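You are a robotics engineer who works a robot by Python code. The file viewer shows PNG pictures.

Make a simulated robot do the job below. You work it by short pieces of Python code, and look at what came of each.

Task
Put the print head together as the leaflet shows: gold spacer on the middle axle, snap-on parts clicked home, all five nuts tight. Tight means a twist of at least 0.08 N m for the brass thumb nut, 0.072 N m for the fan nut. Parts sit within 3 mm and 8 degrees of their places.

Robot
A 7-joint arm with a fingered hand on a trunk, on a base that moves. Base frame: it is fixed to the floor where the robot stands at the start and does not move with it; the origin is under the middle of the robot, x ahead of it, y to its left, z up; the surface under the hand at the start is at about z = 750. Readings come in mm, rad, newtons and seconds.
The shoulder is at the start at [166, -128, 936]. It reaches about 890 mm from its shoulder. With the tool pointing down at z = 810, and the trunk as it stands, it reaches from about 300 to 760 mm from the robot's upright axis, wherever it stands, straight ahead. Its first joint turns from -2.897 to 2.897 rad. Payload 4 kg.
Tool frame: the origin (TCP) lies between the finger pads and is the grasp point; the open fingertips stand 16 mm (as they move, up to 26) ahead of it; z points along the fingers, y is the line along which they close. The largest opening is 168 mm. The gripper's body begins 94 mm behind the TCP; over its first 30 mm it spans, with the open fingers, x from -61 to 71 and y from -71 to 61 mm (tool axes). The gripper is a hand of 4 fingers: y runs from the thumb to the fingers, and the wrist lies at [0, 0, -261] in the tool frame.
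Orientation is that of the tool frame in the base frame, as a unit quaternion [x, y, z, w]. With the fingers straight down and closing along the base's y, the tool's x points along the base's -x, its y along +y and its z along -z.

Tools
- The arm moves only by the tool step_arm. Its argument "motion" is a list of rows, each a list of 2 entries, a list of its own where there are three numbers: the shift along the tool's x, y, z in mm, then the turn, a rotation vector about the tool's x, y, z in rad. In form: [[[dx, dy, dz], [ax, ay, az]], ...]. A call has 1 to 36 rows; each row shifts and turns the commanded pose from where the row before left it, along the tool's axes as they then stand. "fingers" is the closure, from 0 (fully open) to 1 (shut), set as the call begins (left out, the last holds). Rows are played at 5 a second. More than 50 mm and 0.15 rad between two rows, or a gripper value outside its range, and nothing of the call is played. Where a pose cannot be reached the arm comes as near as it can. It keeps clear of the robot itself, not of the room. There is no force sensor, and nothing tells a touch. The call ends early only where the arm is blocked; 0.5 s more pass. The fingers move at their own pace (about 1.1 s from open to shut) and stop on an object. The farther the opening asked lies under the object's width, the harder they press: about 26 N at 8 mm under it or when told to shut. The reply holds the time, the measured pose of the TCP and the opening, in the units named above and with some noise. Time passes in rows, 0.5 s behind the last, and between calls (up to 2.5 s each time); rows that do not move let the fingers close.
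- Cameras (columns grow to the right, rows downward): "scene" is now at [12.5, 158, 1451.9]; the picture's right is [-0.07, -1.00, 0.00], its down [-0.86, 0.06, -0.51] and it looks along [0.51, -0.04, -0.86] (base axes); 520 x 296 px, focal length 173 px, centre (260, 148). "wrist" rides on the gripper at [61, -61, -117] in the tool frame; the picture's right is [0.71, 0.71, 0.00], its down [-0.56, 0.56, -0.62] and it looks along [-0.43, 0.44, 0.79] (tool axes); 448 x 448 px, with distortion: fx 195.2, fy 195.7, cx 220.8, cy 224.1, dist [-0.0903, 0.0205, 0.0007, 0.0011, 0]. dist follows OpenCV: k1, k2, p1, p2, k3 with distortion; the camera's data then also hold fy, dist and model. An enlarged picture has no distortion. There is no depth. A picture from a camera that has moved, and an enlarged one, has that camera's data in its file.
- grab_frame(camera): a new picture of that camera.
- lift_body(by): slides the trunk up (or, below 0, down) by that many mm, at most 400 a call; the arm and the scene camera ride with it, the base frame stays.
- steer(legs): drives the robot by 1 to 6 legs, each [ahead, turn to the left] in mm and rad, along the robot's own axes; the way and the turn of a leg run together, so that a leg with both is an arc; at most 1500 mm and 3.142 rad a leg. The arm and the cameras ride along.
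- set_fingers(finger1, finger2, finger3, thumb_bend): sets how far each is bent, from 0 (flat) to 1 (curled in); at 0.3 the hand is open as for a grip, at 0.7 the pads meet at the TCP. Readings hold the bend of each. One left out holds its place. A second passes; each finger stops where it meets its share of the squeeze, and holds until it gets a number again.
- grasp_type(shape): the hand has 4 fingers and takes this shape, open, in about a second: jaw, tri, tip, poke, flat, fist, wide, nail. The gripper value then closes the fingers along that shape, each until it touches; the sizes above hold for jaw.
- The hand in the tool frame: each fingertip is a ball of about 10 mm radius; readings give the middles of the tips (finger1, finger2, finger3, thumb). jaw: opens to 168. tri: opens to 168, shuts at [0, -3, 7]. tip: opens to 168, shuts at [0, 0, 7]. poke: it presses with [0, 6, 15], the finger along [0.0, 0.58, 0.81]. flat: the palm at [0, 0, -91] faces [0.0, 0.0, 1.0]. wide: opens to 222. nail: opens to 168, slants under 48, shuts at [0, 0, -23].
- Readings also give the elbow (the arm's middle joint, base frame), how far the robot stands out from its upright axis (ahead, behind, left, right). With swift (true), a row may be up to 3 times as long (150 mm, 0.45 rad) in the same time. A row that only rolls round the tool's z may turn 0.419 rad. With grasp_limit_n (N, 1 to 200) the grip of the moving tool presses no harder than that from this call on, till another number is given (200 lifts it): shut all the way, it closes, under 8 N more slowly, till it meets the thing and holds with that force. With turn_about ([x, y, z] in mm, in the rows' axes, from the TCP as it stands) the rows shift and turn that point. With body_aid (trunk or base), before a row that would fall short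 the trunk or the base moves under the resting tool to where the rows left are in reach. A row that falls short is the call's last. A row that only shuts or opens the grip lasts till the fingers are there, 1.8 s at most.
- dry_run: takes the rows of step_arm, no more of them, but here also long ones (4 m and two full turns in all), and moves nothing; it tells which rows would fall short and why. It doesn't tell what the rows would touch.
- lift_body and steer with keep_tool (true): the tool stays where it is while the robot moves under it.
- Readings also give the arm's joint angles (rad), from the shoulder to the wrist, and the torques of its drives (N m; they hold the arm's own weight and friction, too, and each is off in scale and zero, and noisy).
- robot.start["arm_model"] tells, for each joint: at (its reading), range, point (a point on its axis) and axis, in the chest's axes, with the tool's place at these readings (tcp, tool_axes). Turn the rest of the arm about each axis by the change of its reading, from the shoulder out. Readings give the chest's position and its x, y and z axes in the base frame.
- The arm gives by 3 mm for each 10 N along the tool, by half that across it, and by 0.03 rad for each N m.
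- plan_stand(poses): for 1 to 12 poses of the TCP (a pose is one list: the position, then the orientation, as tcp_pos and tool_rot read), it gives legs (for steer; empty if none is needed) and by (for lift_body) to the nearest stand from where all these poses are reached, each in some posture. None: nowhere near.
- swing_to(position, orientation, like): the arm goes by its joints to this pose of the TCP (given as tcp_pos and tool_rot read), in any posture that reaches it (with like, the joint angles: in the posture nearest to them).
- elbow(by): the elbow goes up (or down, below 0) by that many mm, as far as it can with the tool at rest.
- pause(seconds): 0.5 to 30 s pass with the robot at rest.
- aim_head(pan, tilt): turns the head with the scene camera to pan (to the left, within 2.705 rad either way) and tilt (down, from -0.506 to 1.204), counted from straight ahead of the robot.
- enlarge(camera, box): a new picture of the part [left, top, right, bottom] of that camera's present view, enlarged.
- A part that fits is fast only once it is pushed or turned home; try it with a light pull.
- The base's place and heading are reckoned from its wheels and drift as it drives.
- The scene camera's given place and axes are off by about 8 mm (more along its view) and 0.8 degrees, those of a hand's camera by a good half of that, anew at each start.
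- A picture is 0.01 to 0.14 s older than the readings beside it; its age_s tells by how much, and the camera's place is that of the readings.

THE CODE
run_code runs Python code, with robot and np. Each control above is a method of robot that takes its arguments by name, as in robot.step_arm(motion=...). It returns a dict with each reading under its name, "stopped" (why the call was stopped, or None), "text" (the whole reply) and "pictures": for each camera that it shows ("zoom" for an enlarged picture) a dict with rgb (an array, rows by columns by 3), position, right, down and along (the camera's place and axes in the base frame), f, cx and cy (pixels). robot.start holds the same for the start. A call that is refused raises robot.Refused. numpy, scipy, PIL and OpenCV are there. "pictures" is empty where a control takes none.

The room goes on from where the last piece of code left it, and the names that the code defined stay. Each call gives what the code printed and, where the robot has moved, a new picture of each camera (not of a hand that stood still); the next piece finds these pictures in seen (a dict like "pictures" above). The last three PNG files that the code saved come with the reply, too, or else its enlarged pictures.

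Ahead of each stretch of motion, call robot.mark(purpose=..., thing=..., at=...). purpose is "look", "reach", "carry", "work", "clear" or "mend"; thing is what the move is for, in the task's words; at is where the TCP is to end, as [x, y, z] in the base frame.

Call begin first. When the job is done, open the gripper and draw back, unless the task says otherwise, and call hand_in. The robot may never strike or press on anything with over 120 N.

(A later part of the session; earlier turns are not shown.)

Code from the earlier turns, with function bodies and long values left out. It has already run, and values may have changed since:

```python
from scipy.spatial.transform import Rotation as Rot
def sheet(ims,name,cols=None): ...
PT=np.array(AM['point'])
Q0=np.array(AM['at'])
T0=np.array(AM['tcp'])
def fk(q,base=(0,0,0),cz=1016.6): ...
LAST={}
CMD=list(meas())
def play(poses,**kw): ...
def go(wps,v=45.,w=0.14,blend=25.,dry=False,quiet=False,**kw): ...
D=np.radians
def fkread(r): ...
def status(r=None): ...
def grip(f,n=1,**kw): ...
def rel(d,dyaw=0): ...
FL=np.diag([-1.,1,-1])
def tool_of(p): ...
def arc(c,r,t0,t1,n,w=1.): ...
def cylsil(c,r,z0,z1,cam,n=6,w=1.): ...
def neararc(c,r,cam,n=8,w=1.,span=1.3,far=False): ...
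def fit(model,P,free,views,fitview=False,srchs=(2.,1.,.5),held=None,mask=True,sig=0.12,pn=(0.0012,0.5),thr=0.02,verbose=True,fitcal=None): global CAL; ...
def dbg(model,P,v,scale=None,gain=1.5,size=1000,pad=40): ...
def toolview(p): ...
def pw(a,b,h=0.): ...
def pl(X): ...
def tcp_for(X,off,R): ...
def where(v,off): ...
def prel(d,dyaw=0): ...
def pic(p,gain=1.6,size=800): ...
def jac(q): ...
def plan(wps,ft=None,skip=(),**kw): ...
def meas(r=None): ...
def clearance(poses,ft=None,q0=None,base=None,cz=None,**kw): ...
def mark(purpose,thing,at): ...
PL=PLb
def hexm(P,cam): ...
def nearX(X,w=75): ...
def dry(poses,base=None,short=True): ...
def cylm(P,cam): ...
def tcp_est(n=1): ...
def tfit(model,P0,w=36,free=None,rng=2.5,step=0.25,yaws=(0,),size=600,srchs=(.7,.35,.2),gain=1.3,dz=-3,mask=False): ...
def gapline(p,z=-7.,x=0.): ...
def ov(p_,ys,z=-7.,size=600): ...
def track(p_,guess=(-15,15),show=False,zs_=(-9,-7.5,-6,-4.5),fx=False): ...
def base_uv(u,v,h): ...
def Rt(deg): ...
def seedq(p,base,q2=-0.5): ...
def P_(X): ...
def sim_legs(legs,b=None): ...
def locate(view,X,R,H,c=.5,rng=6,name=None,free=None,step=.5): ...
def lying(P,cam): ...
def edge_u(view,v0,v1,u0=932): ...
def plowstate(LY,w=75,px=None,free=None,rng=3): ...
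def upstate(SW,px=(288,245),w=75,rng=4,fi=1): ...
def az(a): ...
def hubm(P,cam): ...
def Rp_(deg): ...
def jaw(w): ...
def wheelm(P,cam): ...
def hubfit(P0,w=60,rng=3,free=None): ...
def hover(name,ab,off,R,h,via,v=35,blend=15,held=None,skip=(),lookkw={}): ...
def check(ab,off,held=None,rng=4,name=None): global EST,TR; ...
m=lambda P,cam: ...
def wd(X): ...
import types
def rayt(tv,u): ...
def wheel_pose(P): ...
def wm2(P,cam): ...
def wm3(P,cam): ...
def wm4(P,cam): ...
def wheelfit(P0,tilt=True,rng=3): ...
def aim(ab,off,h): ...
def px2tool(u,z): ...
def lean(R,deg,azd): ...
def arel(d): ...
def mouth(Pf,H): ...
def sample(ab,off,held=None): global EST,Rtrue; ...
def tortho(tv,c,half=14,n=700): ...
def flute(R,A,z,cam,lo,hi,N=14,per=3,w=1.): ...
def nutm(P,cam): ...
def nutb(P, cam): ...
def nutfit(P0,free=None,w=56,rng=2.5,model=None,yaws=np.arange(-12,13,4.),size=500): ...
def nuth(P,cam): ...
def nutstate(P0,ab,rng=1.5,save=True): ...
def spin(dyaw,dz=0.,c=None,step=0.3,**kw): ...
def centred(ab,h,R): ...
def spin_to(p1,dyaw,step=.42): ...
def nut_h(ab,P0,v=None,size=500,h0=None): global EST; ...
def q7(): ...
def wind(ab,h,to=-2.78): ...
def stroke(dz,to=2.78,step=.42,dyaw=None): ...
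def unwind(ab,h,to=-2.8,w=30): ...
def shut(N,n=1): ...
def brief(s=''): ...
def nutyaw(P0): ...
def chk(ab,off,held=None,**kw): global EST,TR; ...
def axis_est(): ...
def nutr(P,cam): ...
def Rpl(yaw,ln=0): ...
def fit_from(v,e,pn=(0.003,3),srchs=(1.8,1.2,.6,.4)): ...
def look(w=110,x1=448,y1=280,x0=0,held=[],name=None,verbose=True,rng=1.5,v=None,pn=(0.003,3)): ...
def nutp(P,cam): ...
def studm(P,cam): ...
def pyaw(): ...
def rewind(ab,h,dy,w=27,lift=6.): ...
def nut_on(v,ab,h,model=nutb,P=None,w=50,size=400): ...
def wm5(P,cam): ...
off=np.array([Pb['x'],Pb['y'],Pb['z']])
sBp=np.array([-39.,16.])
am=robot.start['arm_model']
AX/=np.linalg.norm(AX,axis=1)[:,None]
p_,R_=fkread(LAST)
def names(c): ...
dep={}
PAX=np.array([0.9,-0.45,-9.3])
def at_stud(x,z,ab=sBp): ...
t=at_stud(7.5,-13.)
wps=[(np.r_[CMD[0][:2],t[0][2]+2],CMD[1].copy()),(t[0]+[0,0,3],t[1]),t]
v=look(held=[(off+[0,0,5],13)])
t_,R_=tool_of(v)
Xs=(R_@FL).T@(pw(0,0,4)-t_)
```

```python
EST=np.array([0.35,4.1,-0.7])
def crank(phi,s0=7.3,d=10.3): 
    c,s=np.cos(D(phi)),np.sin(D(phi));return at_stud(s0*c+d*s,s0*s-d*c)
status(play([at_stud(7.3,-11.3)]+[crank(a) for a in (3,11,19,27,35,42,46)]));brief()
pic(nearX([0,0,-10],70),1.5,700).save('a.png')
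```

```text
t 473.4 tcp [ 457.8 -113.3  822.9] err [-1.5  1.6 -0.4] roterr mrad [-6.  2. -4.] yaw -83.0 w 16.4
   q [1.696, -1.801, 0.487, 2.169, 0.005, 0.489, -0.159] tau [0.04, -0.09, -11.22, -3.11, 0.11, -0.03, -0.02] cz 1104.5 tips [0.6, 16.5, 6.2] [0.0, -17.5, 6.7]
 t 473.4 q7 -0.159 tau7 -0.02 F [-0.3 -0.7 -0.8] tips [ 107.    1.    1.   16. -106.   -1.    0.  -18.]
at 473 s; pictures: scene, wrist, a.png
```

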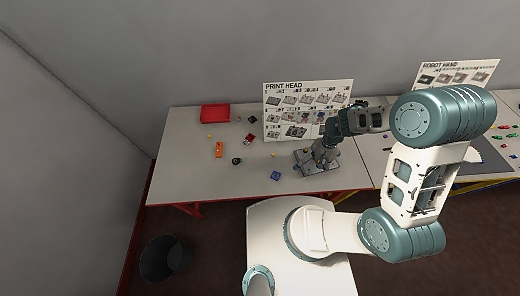

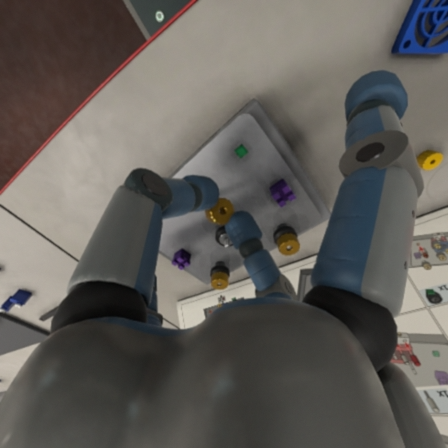

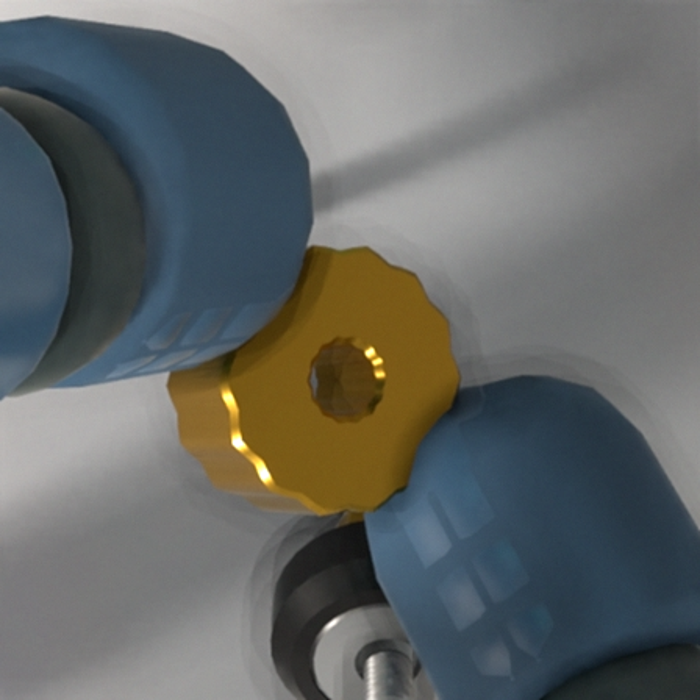

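```python
def ringm(P,cam):
    # origin: middle of the face that looks at the camera
    return [arc((0,0,0),3.35,0,2*np.pi,16),neararc((0,0,0),9.9,cam,n=12,span=.9),neararc((0,0,-.3),10.1,cam,n=12,span=.9,far=True)]
tv=toolview(nearX([0,0,-10],56))
tv0=toolview(nearX([0,0,-10],70));d=rayt(tv0,np.array([346,380])*448/700);X=tv0['position']+d*((-7.3-tv0['position'][2])/d[2]);print(X)
Pr=fit(ringm,dict(x=X[0],y=X[1],z=X[2],yaw=0,rx=0,ry=D(-43)),dict(x=2,y=1,z=2,rx=.03,ry=.2),[tv],srchs=(.8,.5,.35),mask=False)
im0=dbg(ringm,Pr,tv,size=450,pad=80)
status(play([crank(a) for a in (53,61,69,76,81)]));brief()
sheet([im0,pic(nearX([0,0,-10],70),1.5,600)],'a.png',2)
```

```text
[ 0.792  0.311 -7.3  ]
  view 0 edges 34/40 inl 26 mad 0.065
   x=0.71(0.50) y=0.31(0.50) z=-7.36(1.03) rx=0.98(1.02) ry=-43.38(1.25)
t 474.6 tcp [ 458.7 -115.8  814.2] err [-0.7  0.3 -1.6] roterr mrad [-6.  2. -4.] yaw -83.0 w 17.5
   q [1.693, -1.792, 0.508, 2.168, 0.005, 0.468, -0.166] tau [0.13, 0.01, -11.74, -3.29, 0.29, -0.21, -0.05] cz 1104.5 tips [0.6, 16.5, 6.2] [0.7, -15.9, 5.7]
 t 474.6 q7 -0.166 tau7 -0.05 F [ 0.2 -1.2 -0.2] tips [ 107.    1.    1.   16. -106.   -1.    1.  -16.]
at 475 s; pictures: scene, wrist, a.png
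```

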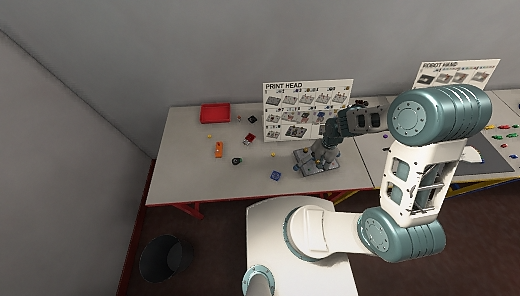

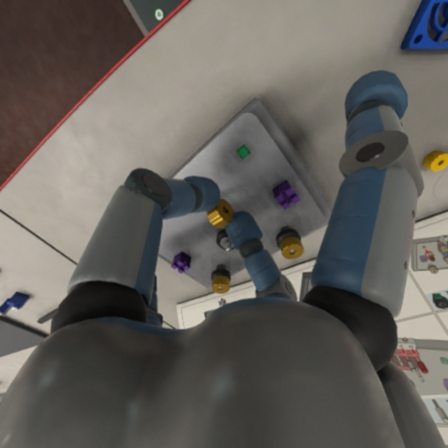

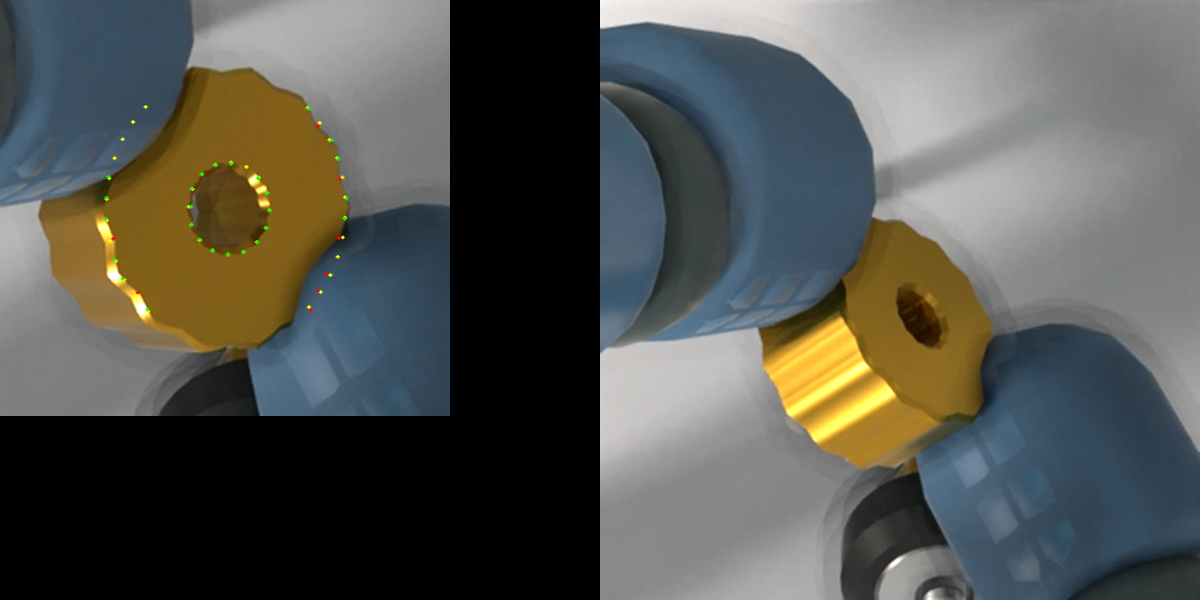

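```python
tv0=toolview(nearX([0,0,-10],70));d=rayt(tv0,np.array([322,316])*448/600);X=tv0['position']+d*((-0.45-tv0['position'][1])/d[1]);print(X)
tv=toolview(nearX([0,0,-10],56))
Pr=fit(ringm,dict(x=X[0],y=X[1],z=X[2],yaw=0,rx=0,ry=D(-79)),dict(x=2,y=.3,z=2,rx=.03,ry=.2),[tv],srchs=(.8,.5,.35),mask=False)
im0=dbg(ringm,Pr,tv,size=450,pad=80)
def crank2(phi,s0=7.3,e=4.9):
    c,s=np.cos(D(phi)),np.sin(D(phi));return at_stud(-e*s-s0*c,e*c-s0*s)
wps=[at_stud(14,-2),at_stud(13,-16.5),at_stud(-10,-16.5),at_stud(-9.5,-6.5)]
go(wps,v=8,blend=2.5,quiet=True)
im1=pic(nearX([0,0,-10],70),1.5,450)
status(play([crank2(a) for a in (72,82,94,106,118,130,140)]));brief()
sheet([im0,im1,pic(nearX([0,0,-10],70),1.5,450)],'a.png',3)
```

```text
[-3.062 -0.45  -3.99 ]
  view 0 edges 32/40 inl 25 mad 0.082
   x=-2.79(0.27) y=-0.35(0.27) z=-4.13(0.58) rx=0.08(0.52) ry=-76.10(0.39)
t 478.4 tcp [ 461.5 -123.1  828.6] err [ 0.9  1.8 -1.3] roterr mrad [-6.  2. -4.] yaw -83.0 w 17.5
   q [1.681, -1.756, 0.464, 2.171, 0.007, 0.508, -0.19] tau [-0.33, -0.85, -11.76, -3.05, -0.3, -0.02, -0.01] cz 1104.5 tips [0.6, 16.5, 6.2] [0.7, -15.9, 5.7]
 t 478.4 q7 -0.19 tau7 -0.01 F [-0.4  0.8  0.4] tips [ 107.    1.    1.   16. -106.   -1.    1.  -16.]
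at 478 s; pictures: scene, wrist, a.png
```

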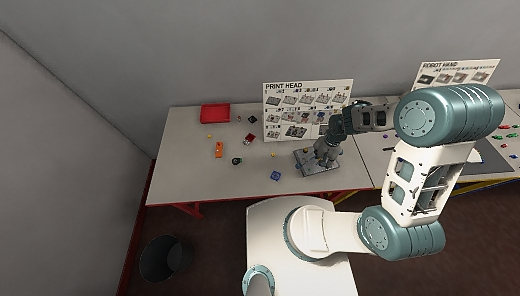

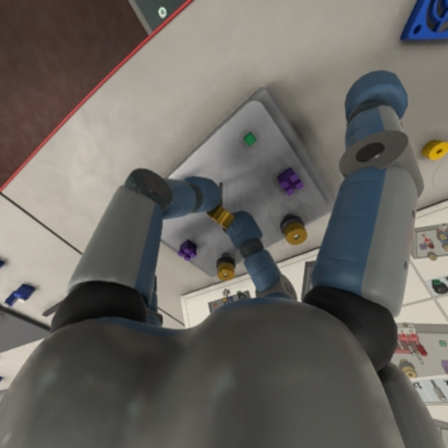

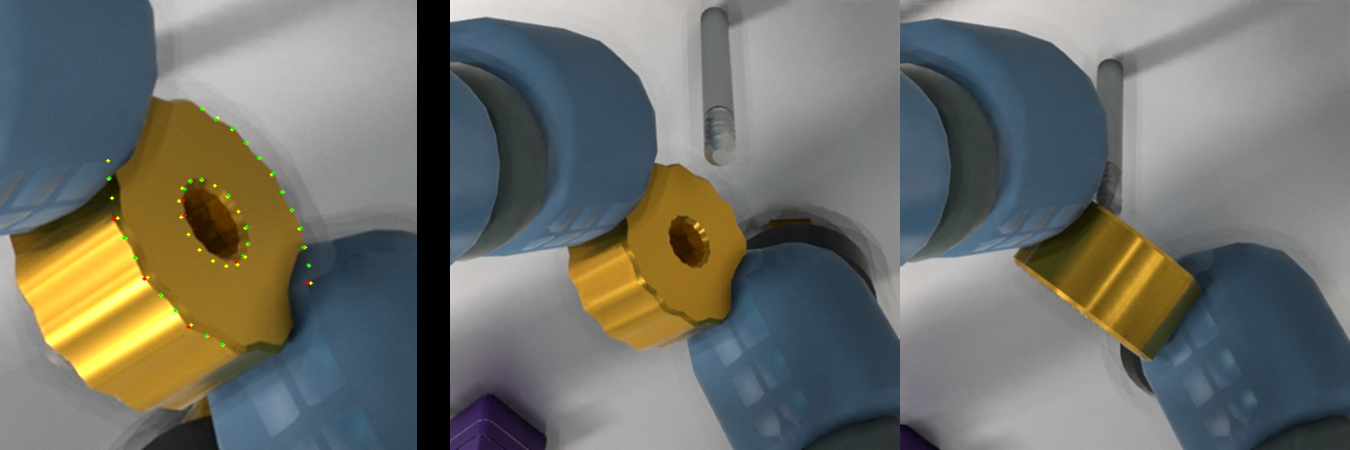

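```python
def nut3(P,cam):
    E=[];r=10.25;hh=5.4
    for s in (1,-1):
        E.append(neararc((0,0,s*(hh-.15)),r-.2,cam,n=12,span=1.1))
        if cam[2]*s>25: E+= [neararc((0,0,s*(hh-.3)),r,cam,n=10,span=1.,far=True),arc((0,0,s*hh),3.35,0,2*np.pi,14)]
        else: E+= [neararc((0,0,s*(hh-.3)),r,cam,n=10,span=1.,far=True)[:2]+(np.zeros(10),),arc((0,0,s*hh),3.35,0,2*np.pi,14)[:2]+(np.zeros(14),)]
    return E+cylsil((0,0),r+.1,-hh+1,hh-1,cam,n=5)
tv0=toolview(nearX([0,0,-10],70));d=rayt(tv0,np.array([208,280])*448/450);X=tv0['position']+d*((-0.45-tv0['position'][1])/d[1]);print(X)
tv=toolview(nearX([1,0,-8],56))
Pr=fit(nut3,dict(x=X[0],y=X[1],z=X[2],yaw=0,rx=0,ry=D(-116)),dict(x=2,y=.3,z=2,rx=.03,ry=.2),[tv],srchs=(.8,.5,.35),mask=False)
dbg(nut3,Pr,tv,size=600,pad=80).save('a.png')
v=look(held=[(np.array([1,0,-8.]),14)]);t_,R_=tool_of(v);print('stud ball in tool',(R_@FL).T@(pw(*sBp,37.6)-t_))
```

```text
[ 2.415 -0.45  -0.803]
  view 0 edges 28/34 inl 28 mad 0.042
   x=2.24(0.22) y=-0.89(0.19) z=-0.84(0.36) rx=0.63(0.50) ry=-121.27(1.00)
view 0 edges 78/194 inl 74 mad 0.045 d [-1.2 -2.4  0.2] [ 2.52 -1.97  0.52] sd [0.27 0.38 0.12] | starts [74, 74, 53, 74, 53]
  tool in plate [-38.31  19.09  54.46] tilt mrad [-3.4 -7.7] yaw -86.40 true-read [-0.2  2.  -0.2] true-CMD [ 0.7  3.7 -1.6]
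stud ball in tool [  2.913  -0.821 -16.882]
at 478 s; pictures: a.png
```

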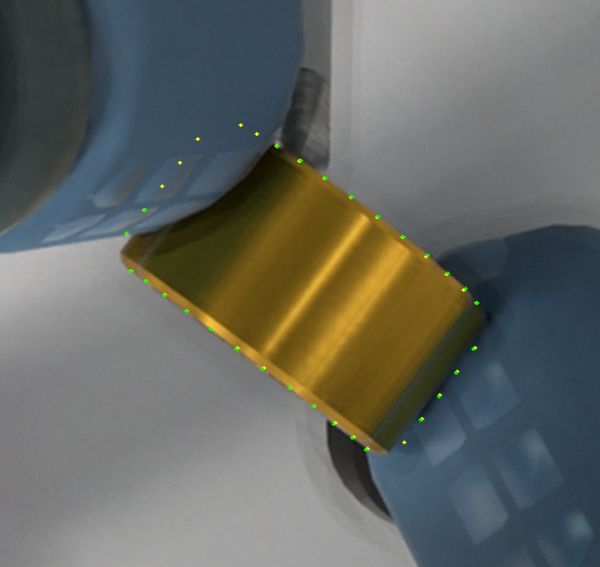

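```python
EST=np.array([0.5,3.9,-1.0])
R=Rpl(-86,-12.5)
pg=tcp_for(pw(-28,44,10.4),PAX,R)-EST
wps=[rel([0,0,7]),(pg+[0,0,38],Rpl(-86,-6)),(pg+[0,0,20],R),(pg,R)]
w_,q_=plan(wps,ft=LAST['fingertips'],blend=5,skip=());print(R[:,2])
clearance([(pg,R)],[[124,0,-12.7],[0,25,7],[-124,0,-12.7],[0,-25,7]]);
```

```text
clear {'ik': (-0.0, 8), 'arm-leaf': (224.7, 8), 'hand-leaf': (122.9, 8), 'wall': (400.7, 6), 'table': (9.2, 8), 'sB': (8.0, 1), 'cR': (-5.0, 6), 'plate': (-12.5, 8), 'cL': (3.8, 8)} q [ 1.68 -1.61  0.65  2.06 -0.23  0.5  -0.23]
[-0.027  0.215 -0.976]
clear {'ik': (-0.0, 0), 'arm-leaf': (224.7, 0), 'hand-leaf': (118.9, 0), 'wall': (398.5, 0), 'table': (17.6, 0), 'aL': (6.7, 0), 'cL': (1.7, 0), 'cR': (-3.7, 0), 'plate': (-6.3, 0)} q [ 1.68 -1.61  0.65  2.06 -0.23  0.5  -0.23]
at 478 s; pictures: none, as the robot has not moved
```

```python
R=Rpl(-86,12.5)
pg=tcp_for(pw(-28,44,10.4),PAX,R)-EST
wps=[rel([0,0,7]),(pg+[0,0,38],Rpl(-86,6)),(pg+[0,0,20],R),(pg,R)]
w_,q_=plan(wps,ft=LAST['fingertips'],blend=5,skip=());print(R[:,2])
clearance([(pg,R)],[[124,0,-12.7],[0,25,7],[-124,0,-12.7],[0,-25,7]]);
assert w_['table'][0]>1 and w_.get('guard',(9,))[0]>3
mark('mend','brass thumb nut',pg);go(wps,v=7,w=.06,blend=5);brief()
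Pr,im=tfit(nut3,Pr,w=56,free=dict(x=2,y=.3,z=2,rx=.03,ry=.2),rng=0,srchs=(.8,.5,.35));im.save('a.png')
v=look(held=[(np.array([1,0,-4.]),14)]);print(where(v,[Pr['x'],Pr['y'],Pr['z']]),where(v,PAX))
```

```text
clear {'ik': (-0.0, 8), 'arm-leaf': (251.1, 8), 'hand-leaf': (132.0, 8), 'wall': (409.3, 3), 'table': (7.8, 8), 'sB': (8.2, 1), 'cL': (0.7, 8), 'plate': (1.6, 8)} q [ 1.57 -1.97  0.59  2.2   0.23  0.38  0.06]
[ 0.027 -0.215 -0.976]
clear {'ik': (-0.0, 0), 'arm-leaf': (251.1, 0), 'hand-leaf': (126.4, 0), 'wall': (404.6, 0), 'table': (17.3, 0), 'aL': (6.9, 0), 'cL': (0.8, 0), 'plate': (1.0, 0)} q [ 1.58 -1.98  0.59  2.19  0.23  0.38  0.05]
t 481.2 tcp [468.3 -96.  792.4] err [-1.5  0.7 -1.8] roterr mrad [ 1.  3. -7.] yaw -83.2 w 17.5
   q [1.573, -1.979, 0.592, 2.19, 0.232, 0.386, 0.059] tau [0.42, -0.33, -12.23, -2.13, 0.51, -0.06, -0.09] cz 1104.1 tips [0.6, 16.5, 6.2] [0.7, -15.9, 5.7]
 t 481.2 q7 0.059 tau7 -0.09 F [-0.4 -1.7  1.2] tips [ 107.    1.    1.   16. -106.   -1.    1.  -16.]
  view 0 edges 28/34 inl 23 mad 0.090
   x=2.45(0.30) y=-0.86(0.22) z=-1.50(0.40) rx=0.90(0.63) ry=-115.55(1.46)
view 0 edges 72/194 inl 67 mad 0.023 d [ 2.9 -5.3 -2.5] [ 4.01 -0.68  0.57] sd [0.17 0.26 0.18] | starts [56, 67, 56, 48, 39]
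  tool in plate [-27.54  46.22  17.86] tilt mrad [   3.7 -217.5] yaw -86.54 true-read [ 2.2  2.6 -0.6] true-CMD [ 0.8  3.2 -2.4]
[-28.238  43.463  16.933] [-27.897  43.298   8.982]
at 481 s; pictures: scene, wrist, a.png
```

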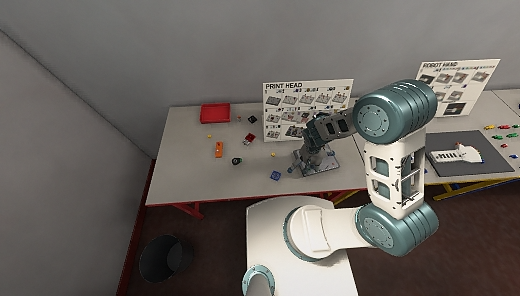

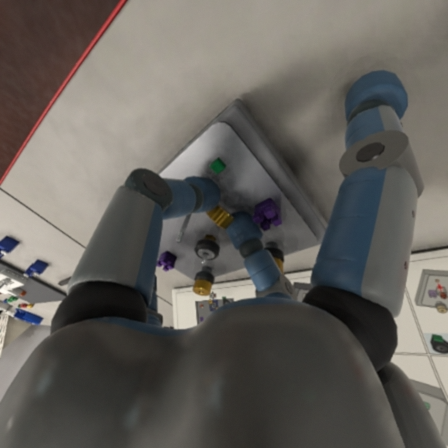

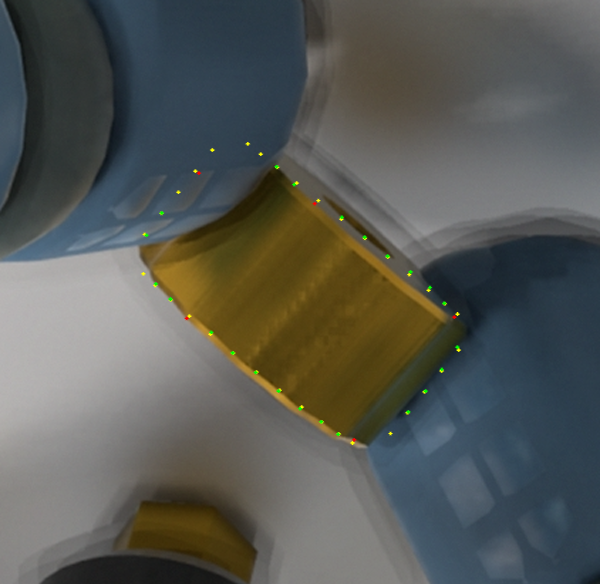

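```python
vS=nearX((tool_of(v)[1]@FL).T@(pw(0,0,5)-tool_of(v)[0]),40);vS['d']=v['d'].copy();vkeep=v
grip(1-29/168,1,grasp_limit_n=200)
pic(nearX([0,0,-14],80),1.5,700).save('a.png');pic(vS,1.6,500).save('b.png')
```

```text
t 482.5 tcp [467.9 -96.3 792.6] err [-1.9  0.4 -1.6] roterr mrad [ 1.  3. -7.] yaw -83.2 w 30.0
   q [1.574, -1.979, 0.592, 2.19, 0.232, 0.386, 0.059] tau [0.06, -0.42, -12.08, -2.65, 0.46, -0.04, -0.07] cz 1104.1 tips [-0.4, 24.6, 6.3] [0.6, -23.4, 6.5]
at 483 s; pictures: scene, wrist, a.png, b.png
```

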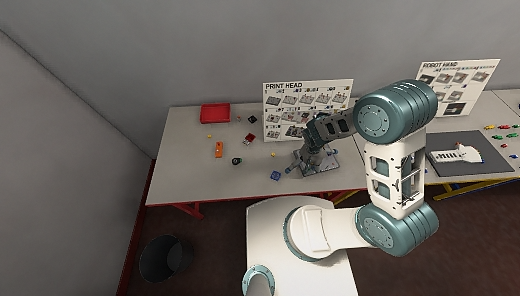

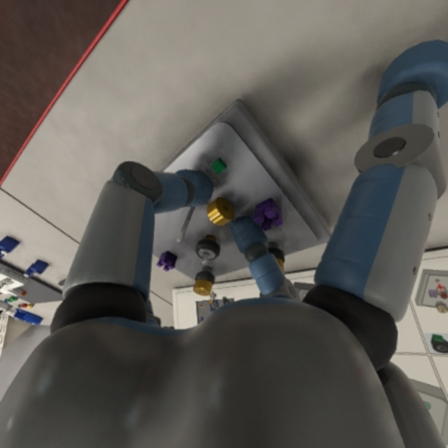

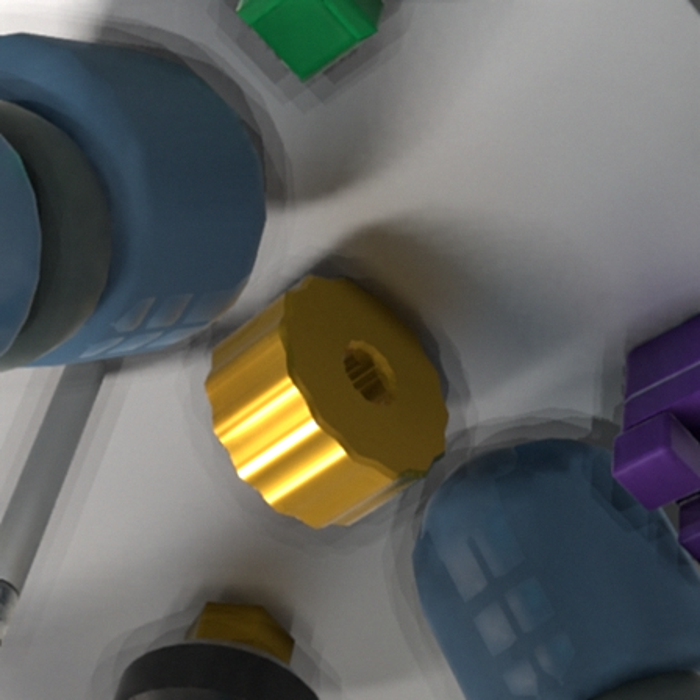

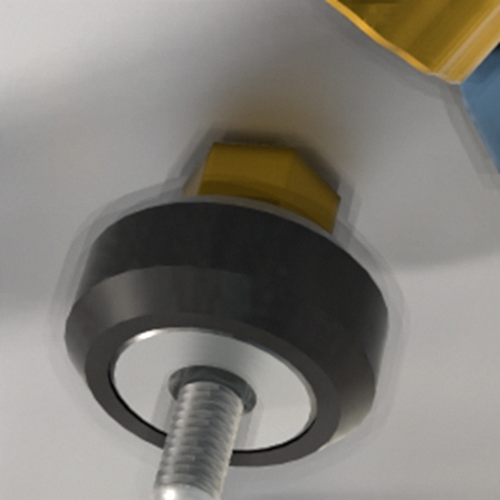

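```python
tv0=toolview(nearX([0,0,-14],80));d=rayt(tv0,np.array([369,372])*448/700);X=tv0['position']+d*((-7.-tv0['position'][2])/d[2]);print(X)
Pr,im=tfit(nut3,dict(x=X[0]+5.27,y=X[1],z=X[2]-1.17,yaw=0,rx=0,ry=D(-77.5)),w=60,free=dict(x=2,y=2,z=.7,yaw=.2,ry=.02),rng=0,srchs=(.9,.5,.35),dz=0);im.save('a.png')
v=look(held=[(np.array([1,0,-8.]),14)]);print(where(v,[Pr['x'],Pr['y'],Pr['z']]),where(v,PAX))
def hexb(P,cam): return hexm(P,cam)
Ph=fit(lambda P,cam:[e for i,e in enumerate(hexm(P,cam)) if (i<12 and i%2==0)],dict(x=pw(0,0,0)[0],y=pw(0,0,0)[1],z=PL['z']+9.8,yaw=PL['yaw'],R=6.9,H=9.8,c=.4),dict(x=1,y=1,yaw=.3,R=.5),[vS],srchs=(1.,.5,.3),mask=False)
print(pl([Ph['x'],Ph['y'],Ph['z']]),np.degrees(Ph['yaw']-PL['yaw']));dbg(hexm,Ph,vS,size=500).save('b.png')
```

```text
[-2.849 -0.604 -7.   ]
  view 0 edges 54/58 inl 35 mad 0.139
   x=3.21(0.18) y=0.54(0.19) z=-9.81(0.38) yaw=1.73(0.44) ry=-77.03(0.34)
view 0 edges 78/194 inl 73 mad 0.023 d [ 2.6 -4.8 -2.2] [ 3.79 -0.73  0.6 ] sd [0.16 0.27 0.18] | starts [73, 72, 52, 53, 39]
  tool in plate [-28.02  45.85  18.05] tilt mrad [   4.4 -217.1] yaw -86.53 true-read [ 2.2  2.5 -0.6] true-CMD [ 0.3  2.8 -2.2]
[-27.245  40.62    9.162] [-28.372  42.925   9.171]
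  view 0 edges 17/18 inl 16 mad 0.026
   x=500.61(0.15) y=-138.15(0.12) yaw=-3.77(1.84) R=7.11(0.15)
[-0.015 -0.1    9.8  ] -6.970841708932648
at 483 s; pictures: a.png, b.png
```

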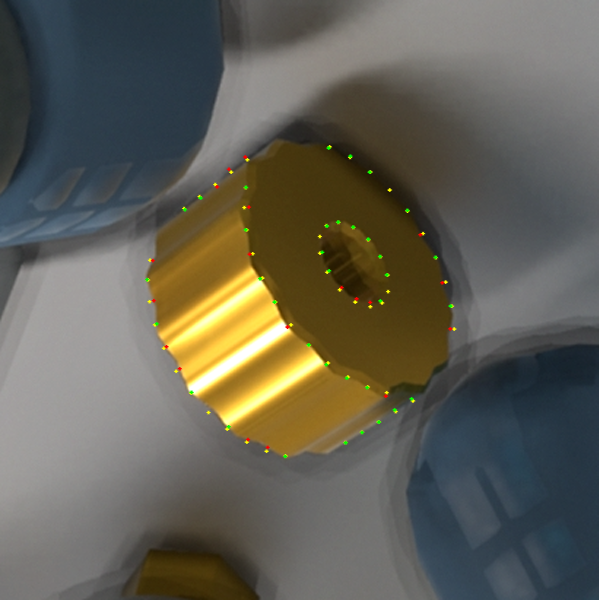

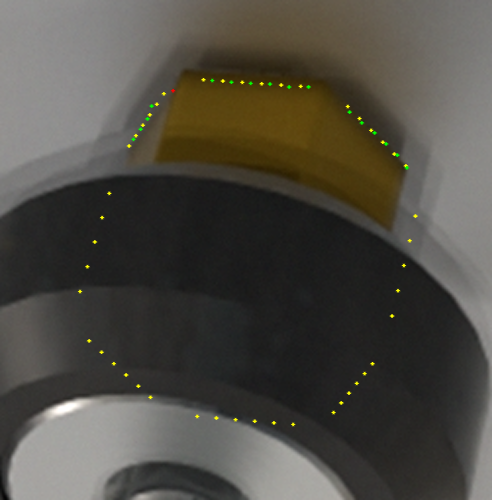

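```python
mark('mend','brass thumb nut',CMD[0])
go([prel([0.2,-2.8,1.4])],v=3,quiet=True)
Pr,im=tfit(nut3,dict(Pr,x=-.3,y=0,z=-9.5),w=60,free=dict(x=2,y=2,z=.5,yaw=.2,ry=.02),rng=1.5,step=.3,srchs=(.7,.45,.3),dz=0);im.save('a.png')
v=look(held=[(np.array([1,0,-8.]),14)]);print(where(v,[Pr['x'],Pr['y'],Pr['z']]),where(v,[.4,0,-9.3]))
o,ims=track(nearX([0,0,-8],100),guess=(-24,24),show=True,fx=True);print(o);sheet(ims,'b.png',2)
```

```text
view 0 edges 51/58 inl 38 mad 0.114
   x=0.57(0.15) y=0.20(0.17) z=-10.43(0.33) yaw=2.01(0.43) ry=-77.09(0.35)
view 0 edges 78/194 inl 71 mad 0.031 d [ 2.2 -4.1 -2.6] [ 3.84 -1.01  0.74] sd [0.16 0.26 0.17] | starts [71, 70, 56, 44, 41]
  tool in plate [-27.46  43.24  18.89] tilt mrad [   4.5 -216.9] yaw -86.51 true-read [ 1.3  2.6 -0.2] true-CMD [ 0.6  3.  -2.8]
[-27.183  40.442   8.834] [-27.394  40.836   9.901]
[(np.float64(-24.06), np.float64(-6.15), np.float64(0.0), 51), (np.float64(24.82), np.float64(-7.64), np.float64(0.8), 37)]
at 484 s; pictures: scene, wrist, a.png, b.png
```

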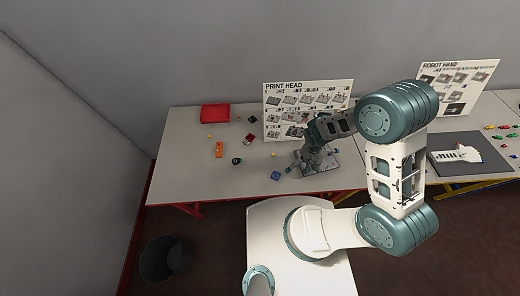

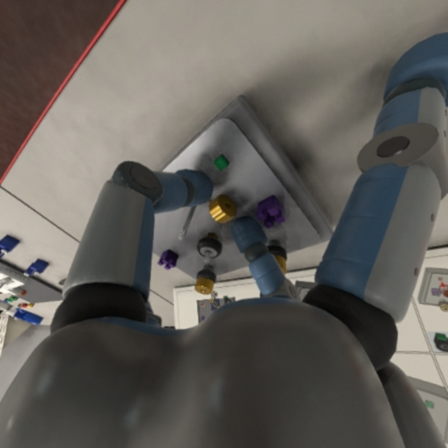

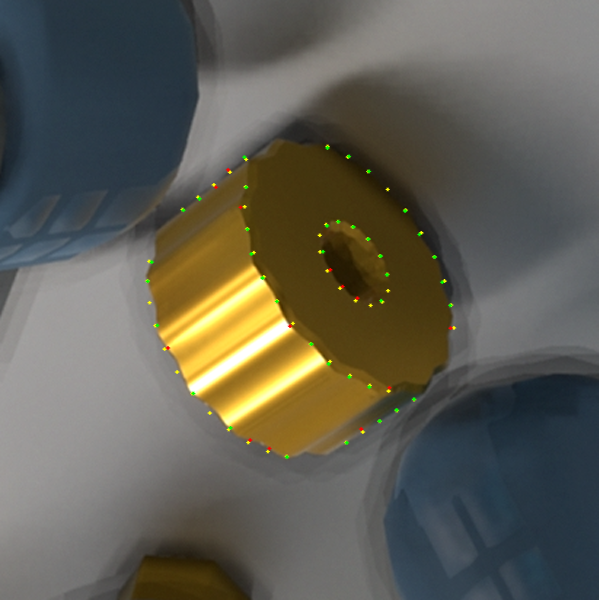

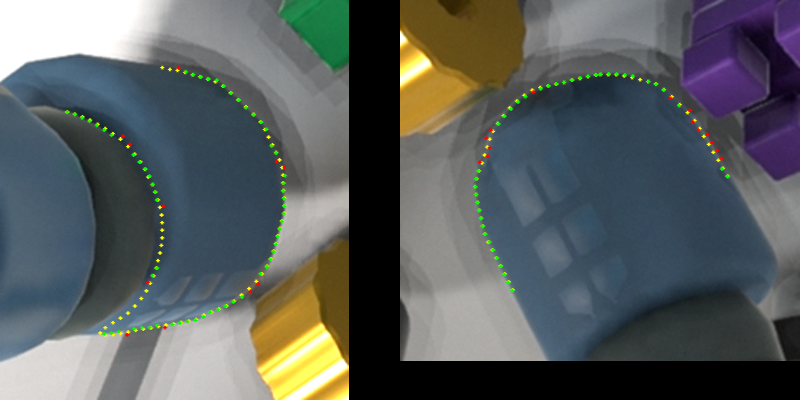

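```python
grip(1.0,4,grasp_limit_n=5);print(LAST['fingertips'])
go([rel([0,0,8])],v=4,quiet=True)
Pr,im=tfit(nut3,dict(Pr,x=0,y=0,z=-9.3),w=60,free=dict(x=2,y=.5,z=2,yaw=.1,ry=.1),rng=1.5,step=.3,srchs=(.7,.45,.3),dz=0);im.save('a.png')
```

```text
t 485.8 tcp [469.5 -99.  792.9] err [-0.6  0.4 -2.7] roterr mrad [ 1.  3. -7.] yaw -83.2 w 18.0
   q [1.576, -1.972, 0.588, 2.19, 0.232, 0.387, 0.049] tau [0.21, -0.62, -12.01, -2.39, 0.52, -0.05, -0.04] cz 1104.1 tips [0.0, 16.6, 5.6] [0.3, -17.1, 6.5]
[[102.9, 0.4, 1.8], [0.0, 16.6, 5.6], [-105.2, -0.2, 0.8], [0.3, -17.1, 6.5]]
  view 0 edges 42/58 inl 38 mad 0.058
   x=0.51(0.19) y=-0.35(0.23) z=-10.05(0.42) yaw=0.41(0.45) ry=-78.28(0.41)
at 487 s; pictures: scene, wrist, a.png
```

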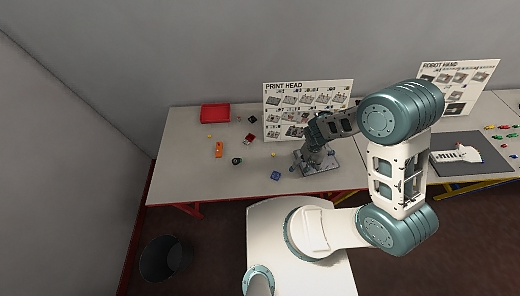

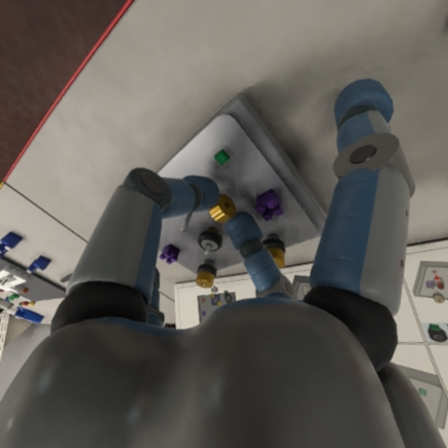

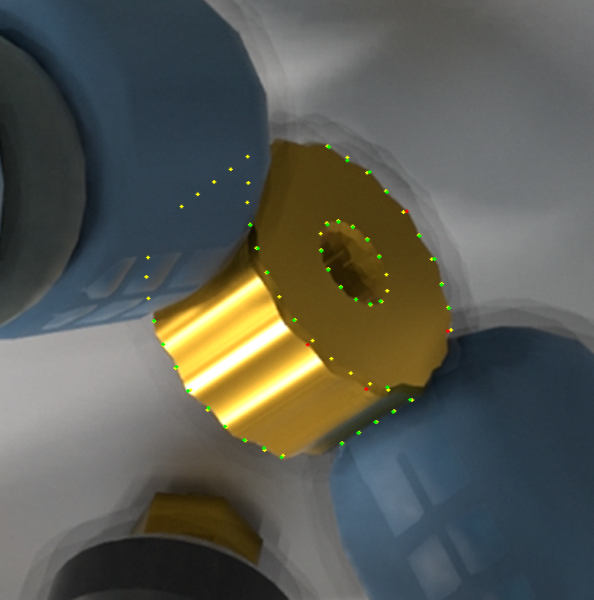

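```python
PAX=np.array([0.1,-0.5,-9.2]);R=Rp_(-86);Rtrue=Rot.from_rotvec([-.005,.003,-.005]).as_matrix()@R;EST=np.array([0.5,3.4,-1.6])
def at_stud(x,z,ab=sBp): return tcp_for(pw(*ab,37.6),PAX+[x,0,z],Rtrue)-EST,R
p1=at_stud(-12,-17.5)[0]
wps=[(np.r_[CMD[0][:2],p1[2]+1],Rpl(-86,4)),(p1+[0,0,1],R),at_stud(-12,-6)]
plan(wps,ft=LAST['fingertips'],blend=4)
mark('mend','brass thumb nut',wps[-1][0]);go(wps,v=9,w=.06,blend=4);tau0=np.array(LAST['joint torques'])
Pr,im=tfit(nut3,Pr,w=70,free=dict(x=2,y=.5,z=2,yaw=.1,ry=.1),rng=1.5,step=.3,srchs=(.7,.45,.3),dz=0);im.save('a.png')
v=look(held=[(np.array([0,0,-9.]),14)]);t_,R_=tool_of(v);print('stud ball from axis',(R_@FL).T@(pw(*sBp,37.6)-t_)-PAX)
```

```text
clear {'ik': (-0.0, 9), 'arm-leaf': (256.9, 0), 'hand-leaf': (138.0, 0), 'wall': (407.5, 3), 'table': (22.6, 0), 'sB': (8.4, 0), 'cL': (9.5, 0), 'sF': (9.5, 9)} q [ 1.7  -1.72  0.48  2.14 -0.    0.52 -0.24]
t 489.9 tcp [ 462.2 -139.4  827.7] err [-0.1 -0.1 -0.7] roterr mrad [-8. -3. -3.] yaw -82.9 w 18.0
   q [1.676, -1.707, 0.464, 2.173, 0.009, 0.501, -0.237] tau [-0.14, -0.5, -11.2, -3.43, 0.01, -0.1, -0.05] cz 1104.1 tips [0.0, 16.6, 5.6] [0.3, -17.1, 6.5]
  view 0 edges 44/58 inl 41 mad 0.059
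   x=0.66(0.19) y=-0.23(0.23) z=-10.42(0.42) yaw=0.80(0.42) ry=-78.69(0.41)
view 0 edges 100/194 inl 96 mad 0.043 d [ 2.7 -1.3 -0.3] [ 3.06 -1.06 -0.55] sd [0.24 0.23 0.08] | starts [95, 96, 95, 55, 32]
  tool in plate [-38.2    4.52  54.51] tilt mrad [-1.2 -8.1] yaw -86.15 true-read [0.  3.7 0.7] true-CMD [-0.   3.7  0.1]
stud ball from axis [-11.747   0.502  -7.613]
at 490 s; pictures: scene, wrist, a.png
```

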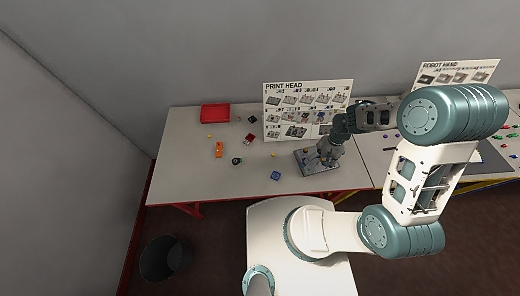

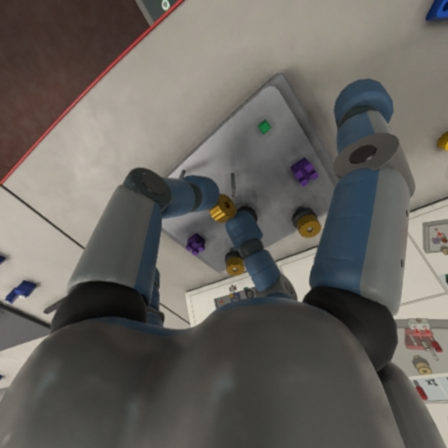

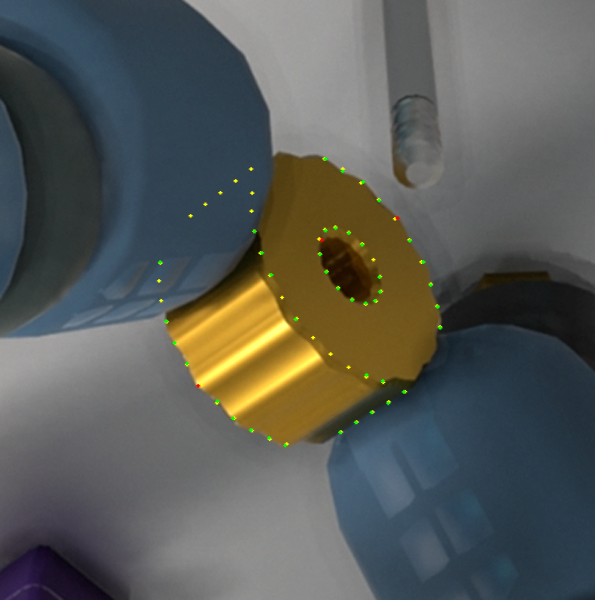

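```python
EST=np.array([0.1,3.65,-0.3]);Rtrue=R_;PAX=np.array([0.3,-0.4,-9.6])
status(play([crank2(a,6.8,7.4) for a in (70,80,91,102,113,124,135,144,150)]));brief()
Pr,im=tfit(nut3,dict(Pr,ry=D(-148)),w=60,free=dict(x=2,y=.5,z=2,yaw=.1,ry=.3),rng=2,step=.4,srchs=(.9,.6,.35),dz=0);im.save('a.png')
```

```text
t 491.9 tcp [ 461.  -125.4  831.4] err [ 0.2 -0.2  0.2] roterr mrad [-10.  -5.  -3.] yaw -82.9 w 17.9
   q [1.66, -1.737, 0.445, 2.194, 0.009, 0.499, -0.194] tau [-0.67, -0.58, -10.95, -3.5, -0.46, 0.02, 0.01] cz 1104.1 tips [0.0, 16.6, 5.6] [0.3, -17.1, 6.5]
 t 491.9 q7 -0.194 tau7 0.01 F [-0.2  1.5  0.1] tips [ 102.   -1.    0.   17. -103.   -0.    0.  -17.]
  view 0 edges 21/58 inl 14 mad 0.057
   x=3.00(0.31) y=-0.00(0.34) z=-10.66(0.64) yaw=5.45(1.01) ry=-146.96(1.02)
at 492 s; pictures: scene, wrist, a.png
```

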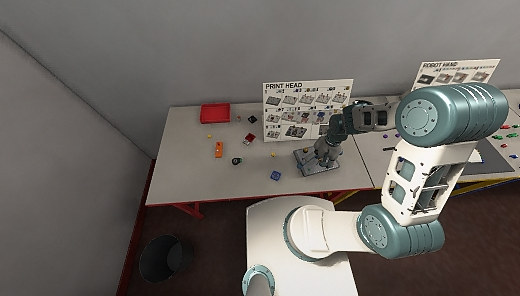

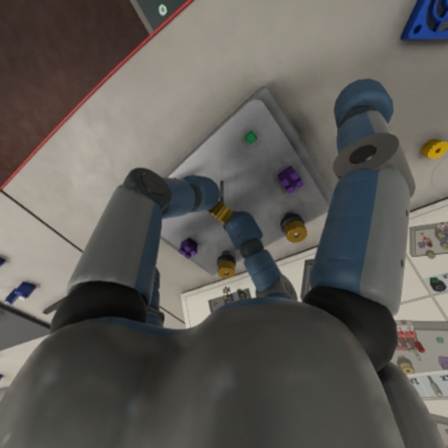

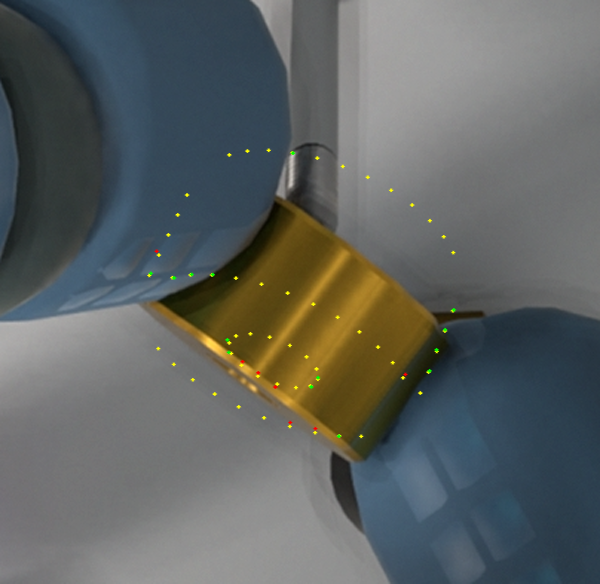

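```python
tv=toolview(nearX([1,0,-8],60))
tv0=toolview(nearX([0.66,-0.23,-10.42],60))
Pr,im=tfit(nut3,dict(Pr,x=1.5,y=-.4,z=-4.5,yaw=0,ry=D(-122)),w=60,free=dict(x=2,y=.5,z=2,yaw=.1,ry=.2),rng=2,step=.3,srchs=(.9,.6,.35),dz=0);im.save('a.png')
v=look(held=[(np.array([0,0,-7.]),14)]);t_,R_=tool_of(v);print('stud ball in tool',(R_@FL).T@(pw(*sBp,37.6)-t_))
print(track(nearX([0,0,-8],100),guess=(-17,17),fx=True))
```

```text
view 0 edges 27/34 inl 22 mad 0.037
   x=1.85(0.24) y=-1.54(0.23) z=-5.01(0.49) yaw=-0.07(0.62) ry=-120.06(1.09)
view 0 edges 82/194 inl 78 mad 0.056 d [-0.3 -2.1 -2.1] [ 2.47 -1.93 -0.83] sd [0.27 0.36 0.11] | starts [78, 78, 78, 53, 61]
  tool in plate [-38.57  18.04  56.87] tilt mrad [  1.5 -11.4] yaw -86.14 true-read [ 0.1  3.2 -0.6] true-CMD [ 0.3  3.  -0.4]
stud ball in tool [  1.785  -0.581 -19.287]
[(np.float64(-18.0), np.float64(-5.49), np.float64(1.6), 65), (np.float64(17.8), np.float64(-6.25), np.float64(-1.1), 40)]
at 492 s; pictures: a.png
```

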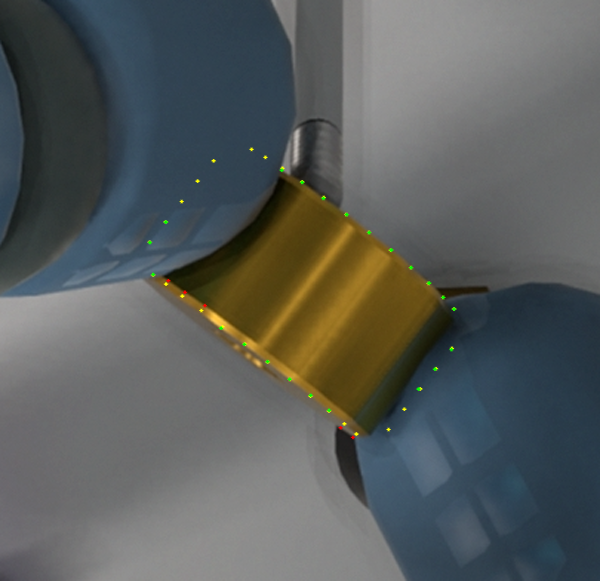

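```python
R=Rpl(-86,13.5);EST=np.array([0.6,3.0,-2.3])
pg=tcp_for(pw(-28,40,9.2),[.4,0,-9.3],R)-EST
wps=[prel([0,1,5]),(pg+[0,0,36],Rpl(-86,7)),(pg+[0,0,16],R),(pg,R)]
w_,q_=plan(wps,ft=LAST['fingertips'],blend=4)
assert w_['table'][0]>1
mark('mend','brass thumb nut',pg);go(wps,v=11,w=.09,blend=4);brief()
im0=pic(nearX([0,0,-12],70),1.5,500)
Pr,im=tfit(nut3,Pr,w=60,free=dict(x=2,y=.5,z=2,yaw=.1,ry=.2),rng=1.5,step=.3,srchs=(.9,.6,.35),dz=0);im.save('a.png')
```

```text
clear {'ik': (-0.0, 8), 'arm-leaf': (251.5, 8), 'hand-leaf': (131.7, 8), 'wall': (408.7, 3), 'table': (5.0, 8), 'sB': (7.1, 1), 'cL': (4.6, 8), 'plate': (1.6, 8)} q [ 1.54 -1.96  0.58  2.22  0.25  0.37  0.07]
t 493.8 tcp [470.  -99.4 792.7] err [ 0.5  0.7 -1.7] roterr mrad [-4. -2. -4.] yaw -83.0 w 17.9
   q [1.578, -1.993, 0.604, 2.185, 0.253, 0.379, 0.063] tau [-0.39, -0.05, -11.58, -2.59, 0.53, -0.2, -0.15] cz 1105.4 tips [0.0, 16.6, 5.6] [0.3, -17.1, 6.5]
 t 493.8 q7 0.063 tau7 -0.15 F [ 0.3 -1.6 -0.1] tips [ 102.   -1.    0.   17. -103.   -0.    0.  -17.]
  view 0 edges 27/34 inl 22 mad 0.090
   x=1.86(0.38) y=-0.64(0.33) z=-5.98(0.55) yaw=2.47(0.72) ry=-114.49(1.19)
at 494 s; pictures: scene, wrist, a.png
```

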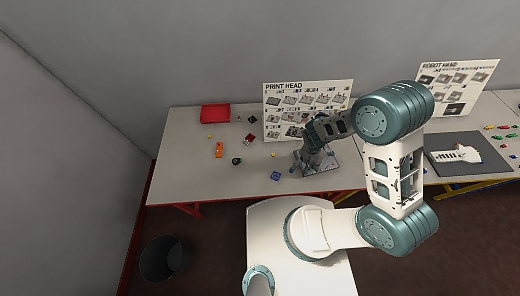

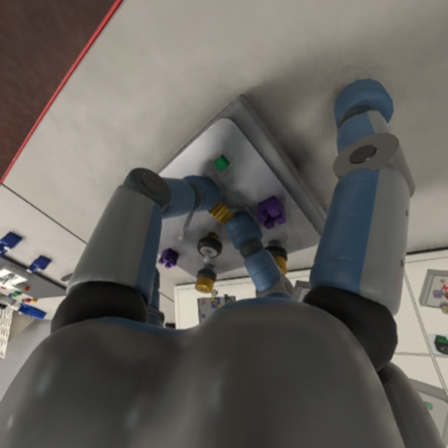

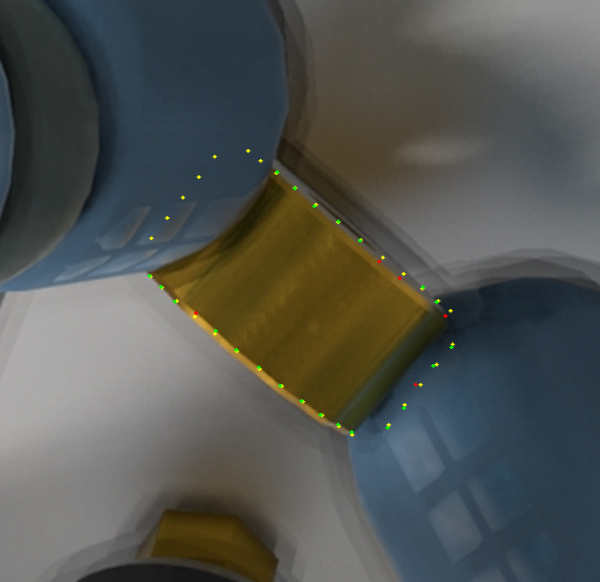

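```python
go([prel([0,1,-1.0]),prel([0,3.8,-1.2])],v=2,blend=0,quiet=True);brief()
Pr,im=tfit(nut3,Pr,w=60,free=dict(x=2,y=.5,z=2,yaw=.1,ry=.2),rng=1.5,step=.3,srchs=(.9,.6,.35),dz=0);im.save('a.png')
```

```text
t 494.6 q7 0.077 tau7 -0.03 F [-1.1  0.  -0.3] tips [ 102.   -1.    0.   17. -103.   -0.    0.  -17.]
  view 0 edges 28/58 inl 22 mad 0.127
   x=3.29(0.30) y=-0.04(0.33) z=-6.66(0.59) yaw=-0.73(0.77) ry=-125.10(0.89)
at 495 s; pictures: scene, wrist, a.png
```

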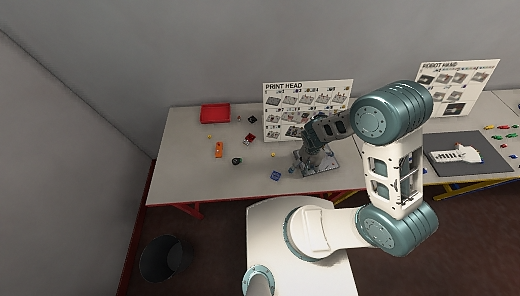

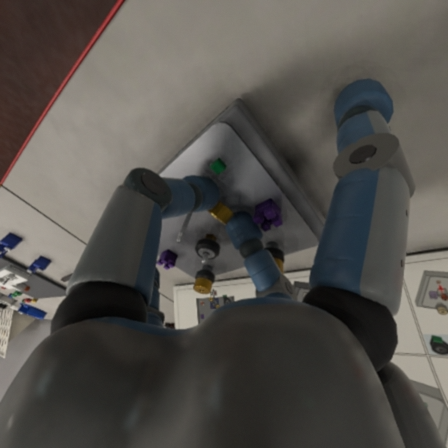

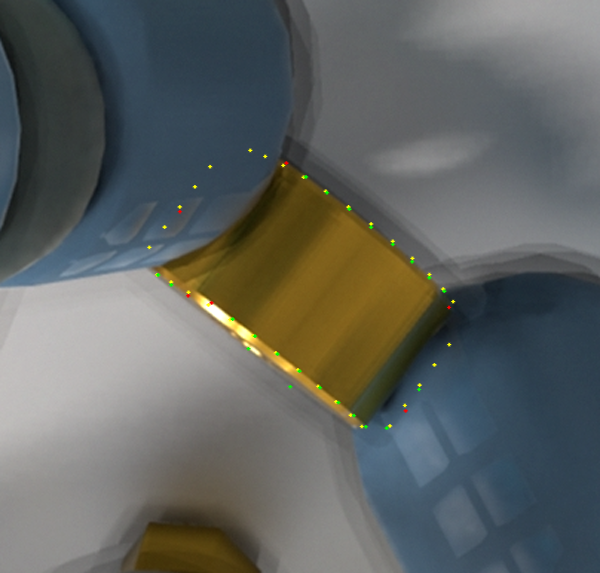

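```python
grip(1-28/168,1,grasp_limit_n=200)
pic(nearX([0,0,-14],80),1.5,600).save('a.png')
```

```text
t 495.8 tcp [470.6 -94.5 793.4] err [1.3 1.8 0.2] roterr mrad [-3. -0. -6.] yaw -83.1 w 27.4
   q [1.574, -2.002, 0.604, 2.189, 0.253, 0.379, 0.077] tau [-0.02, -0.55, -11.33, -1.96, 0.27, 0.11, -0.06] cz 1105.4 tips [0.4, 22.1, 6.6] [-0.5, -20.7, 5.9]
at 496 s; pictures: scene, wrist, a.png
```

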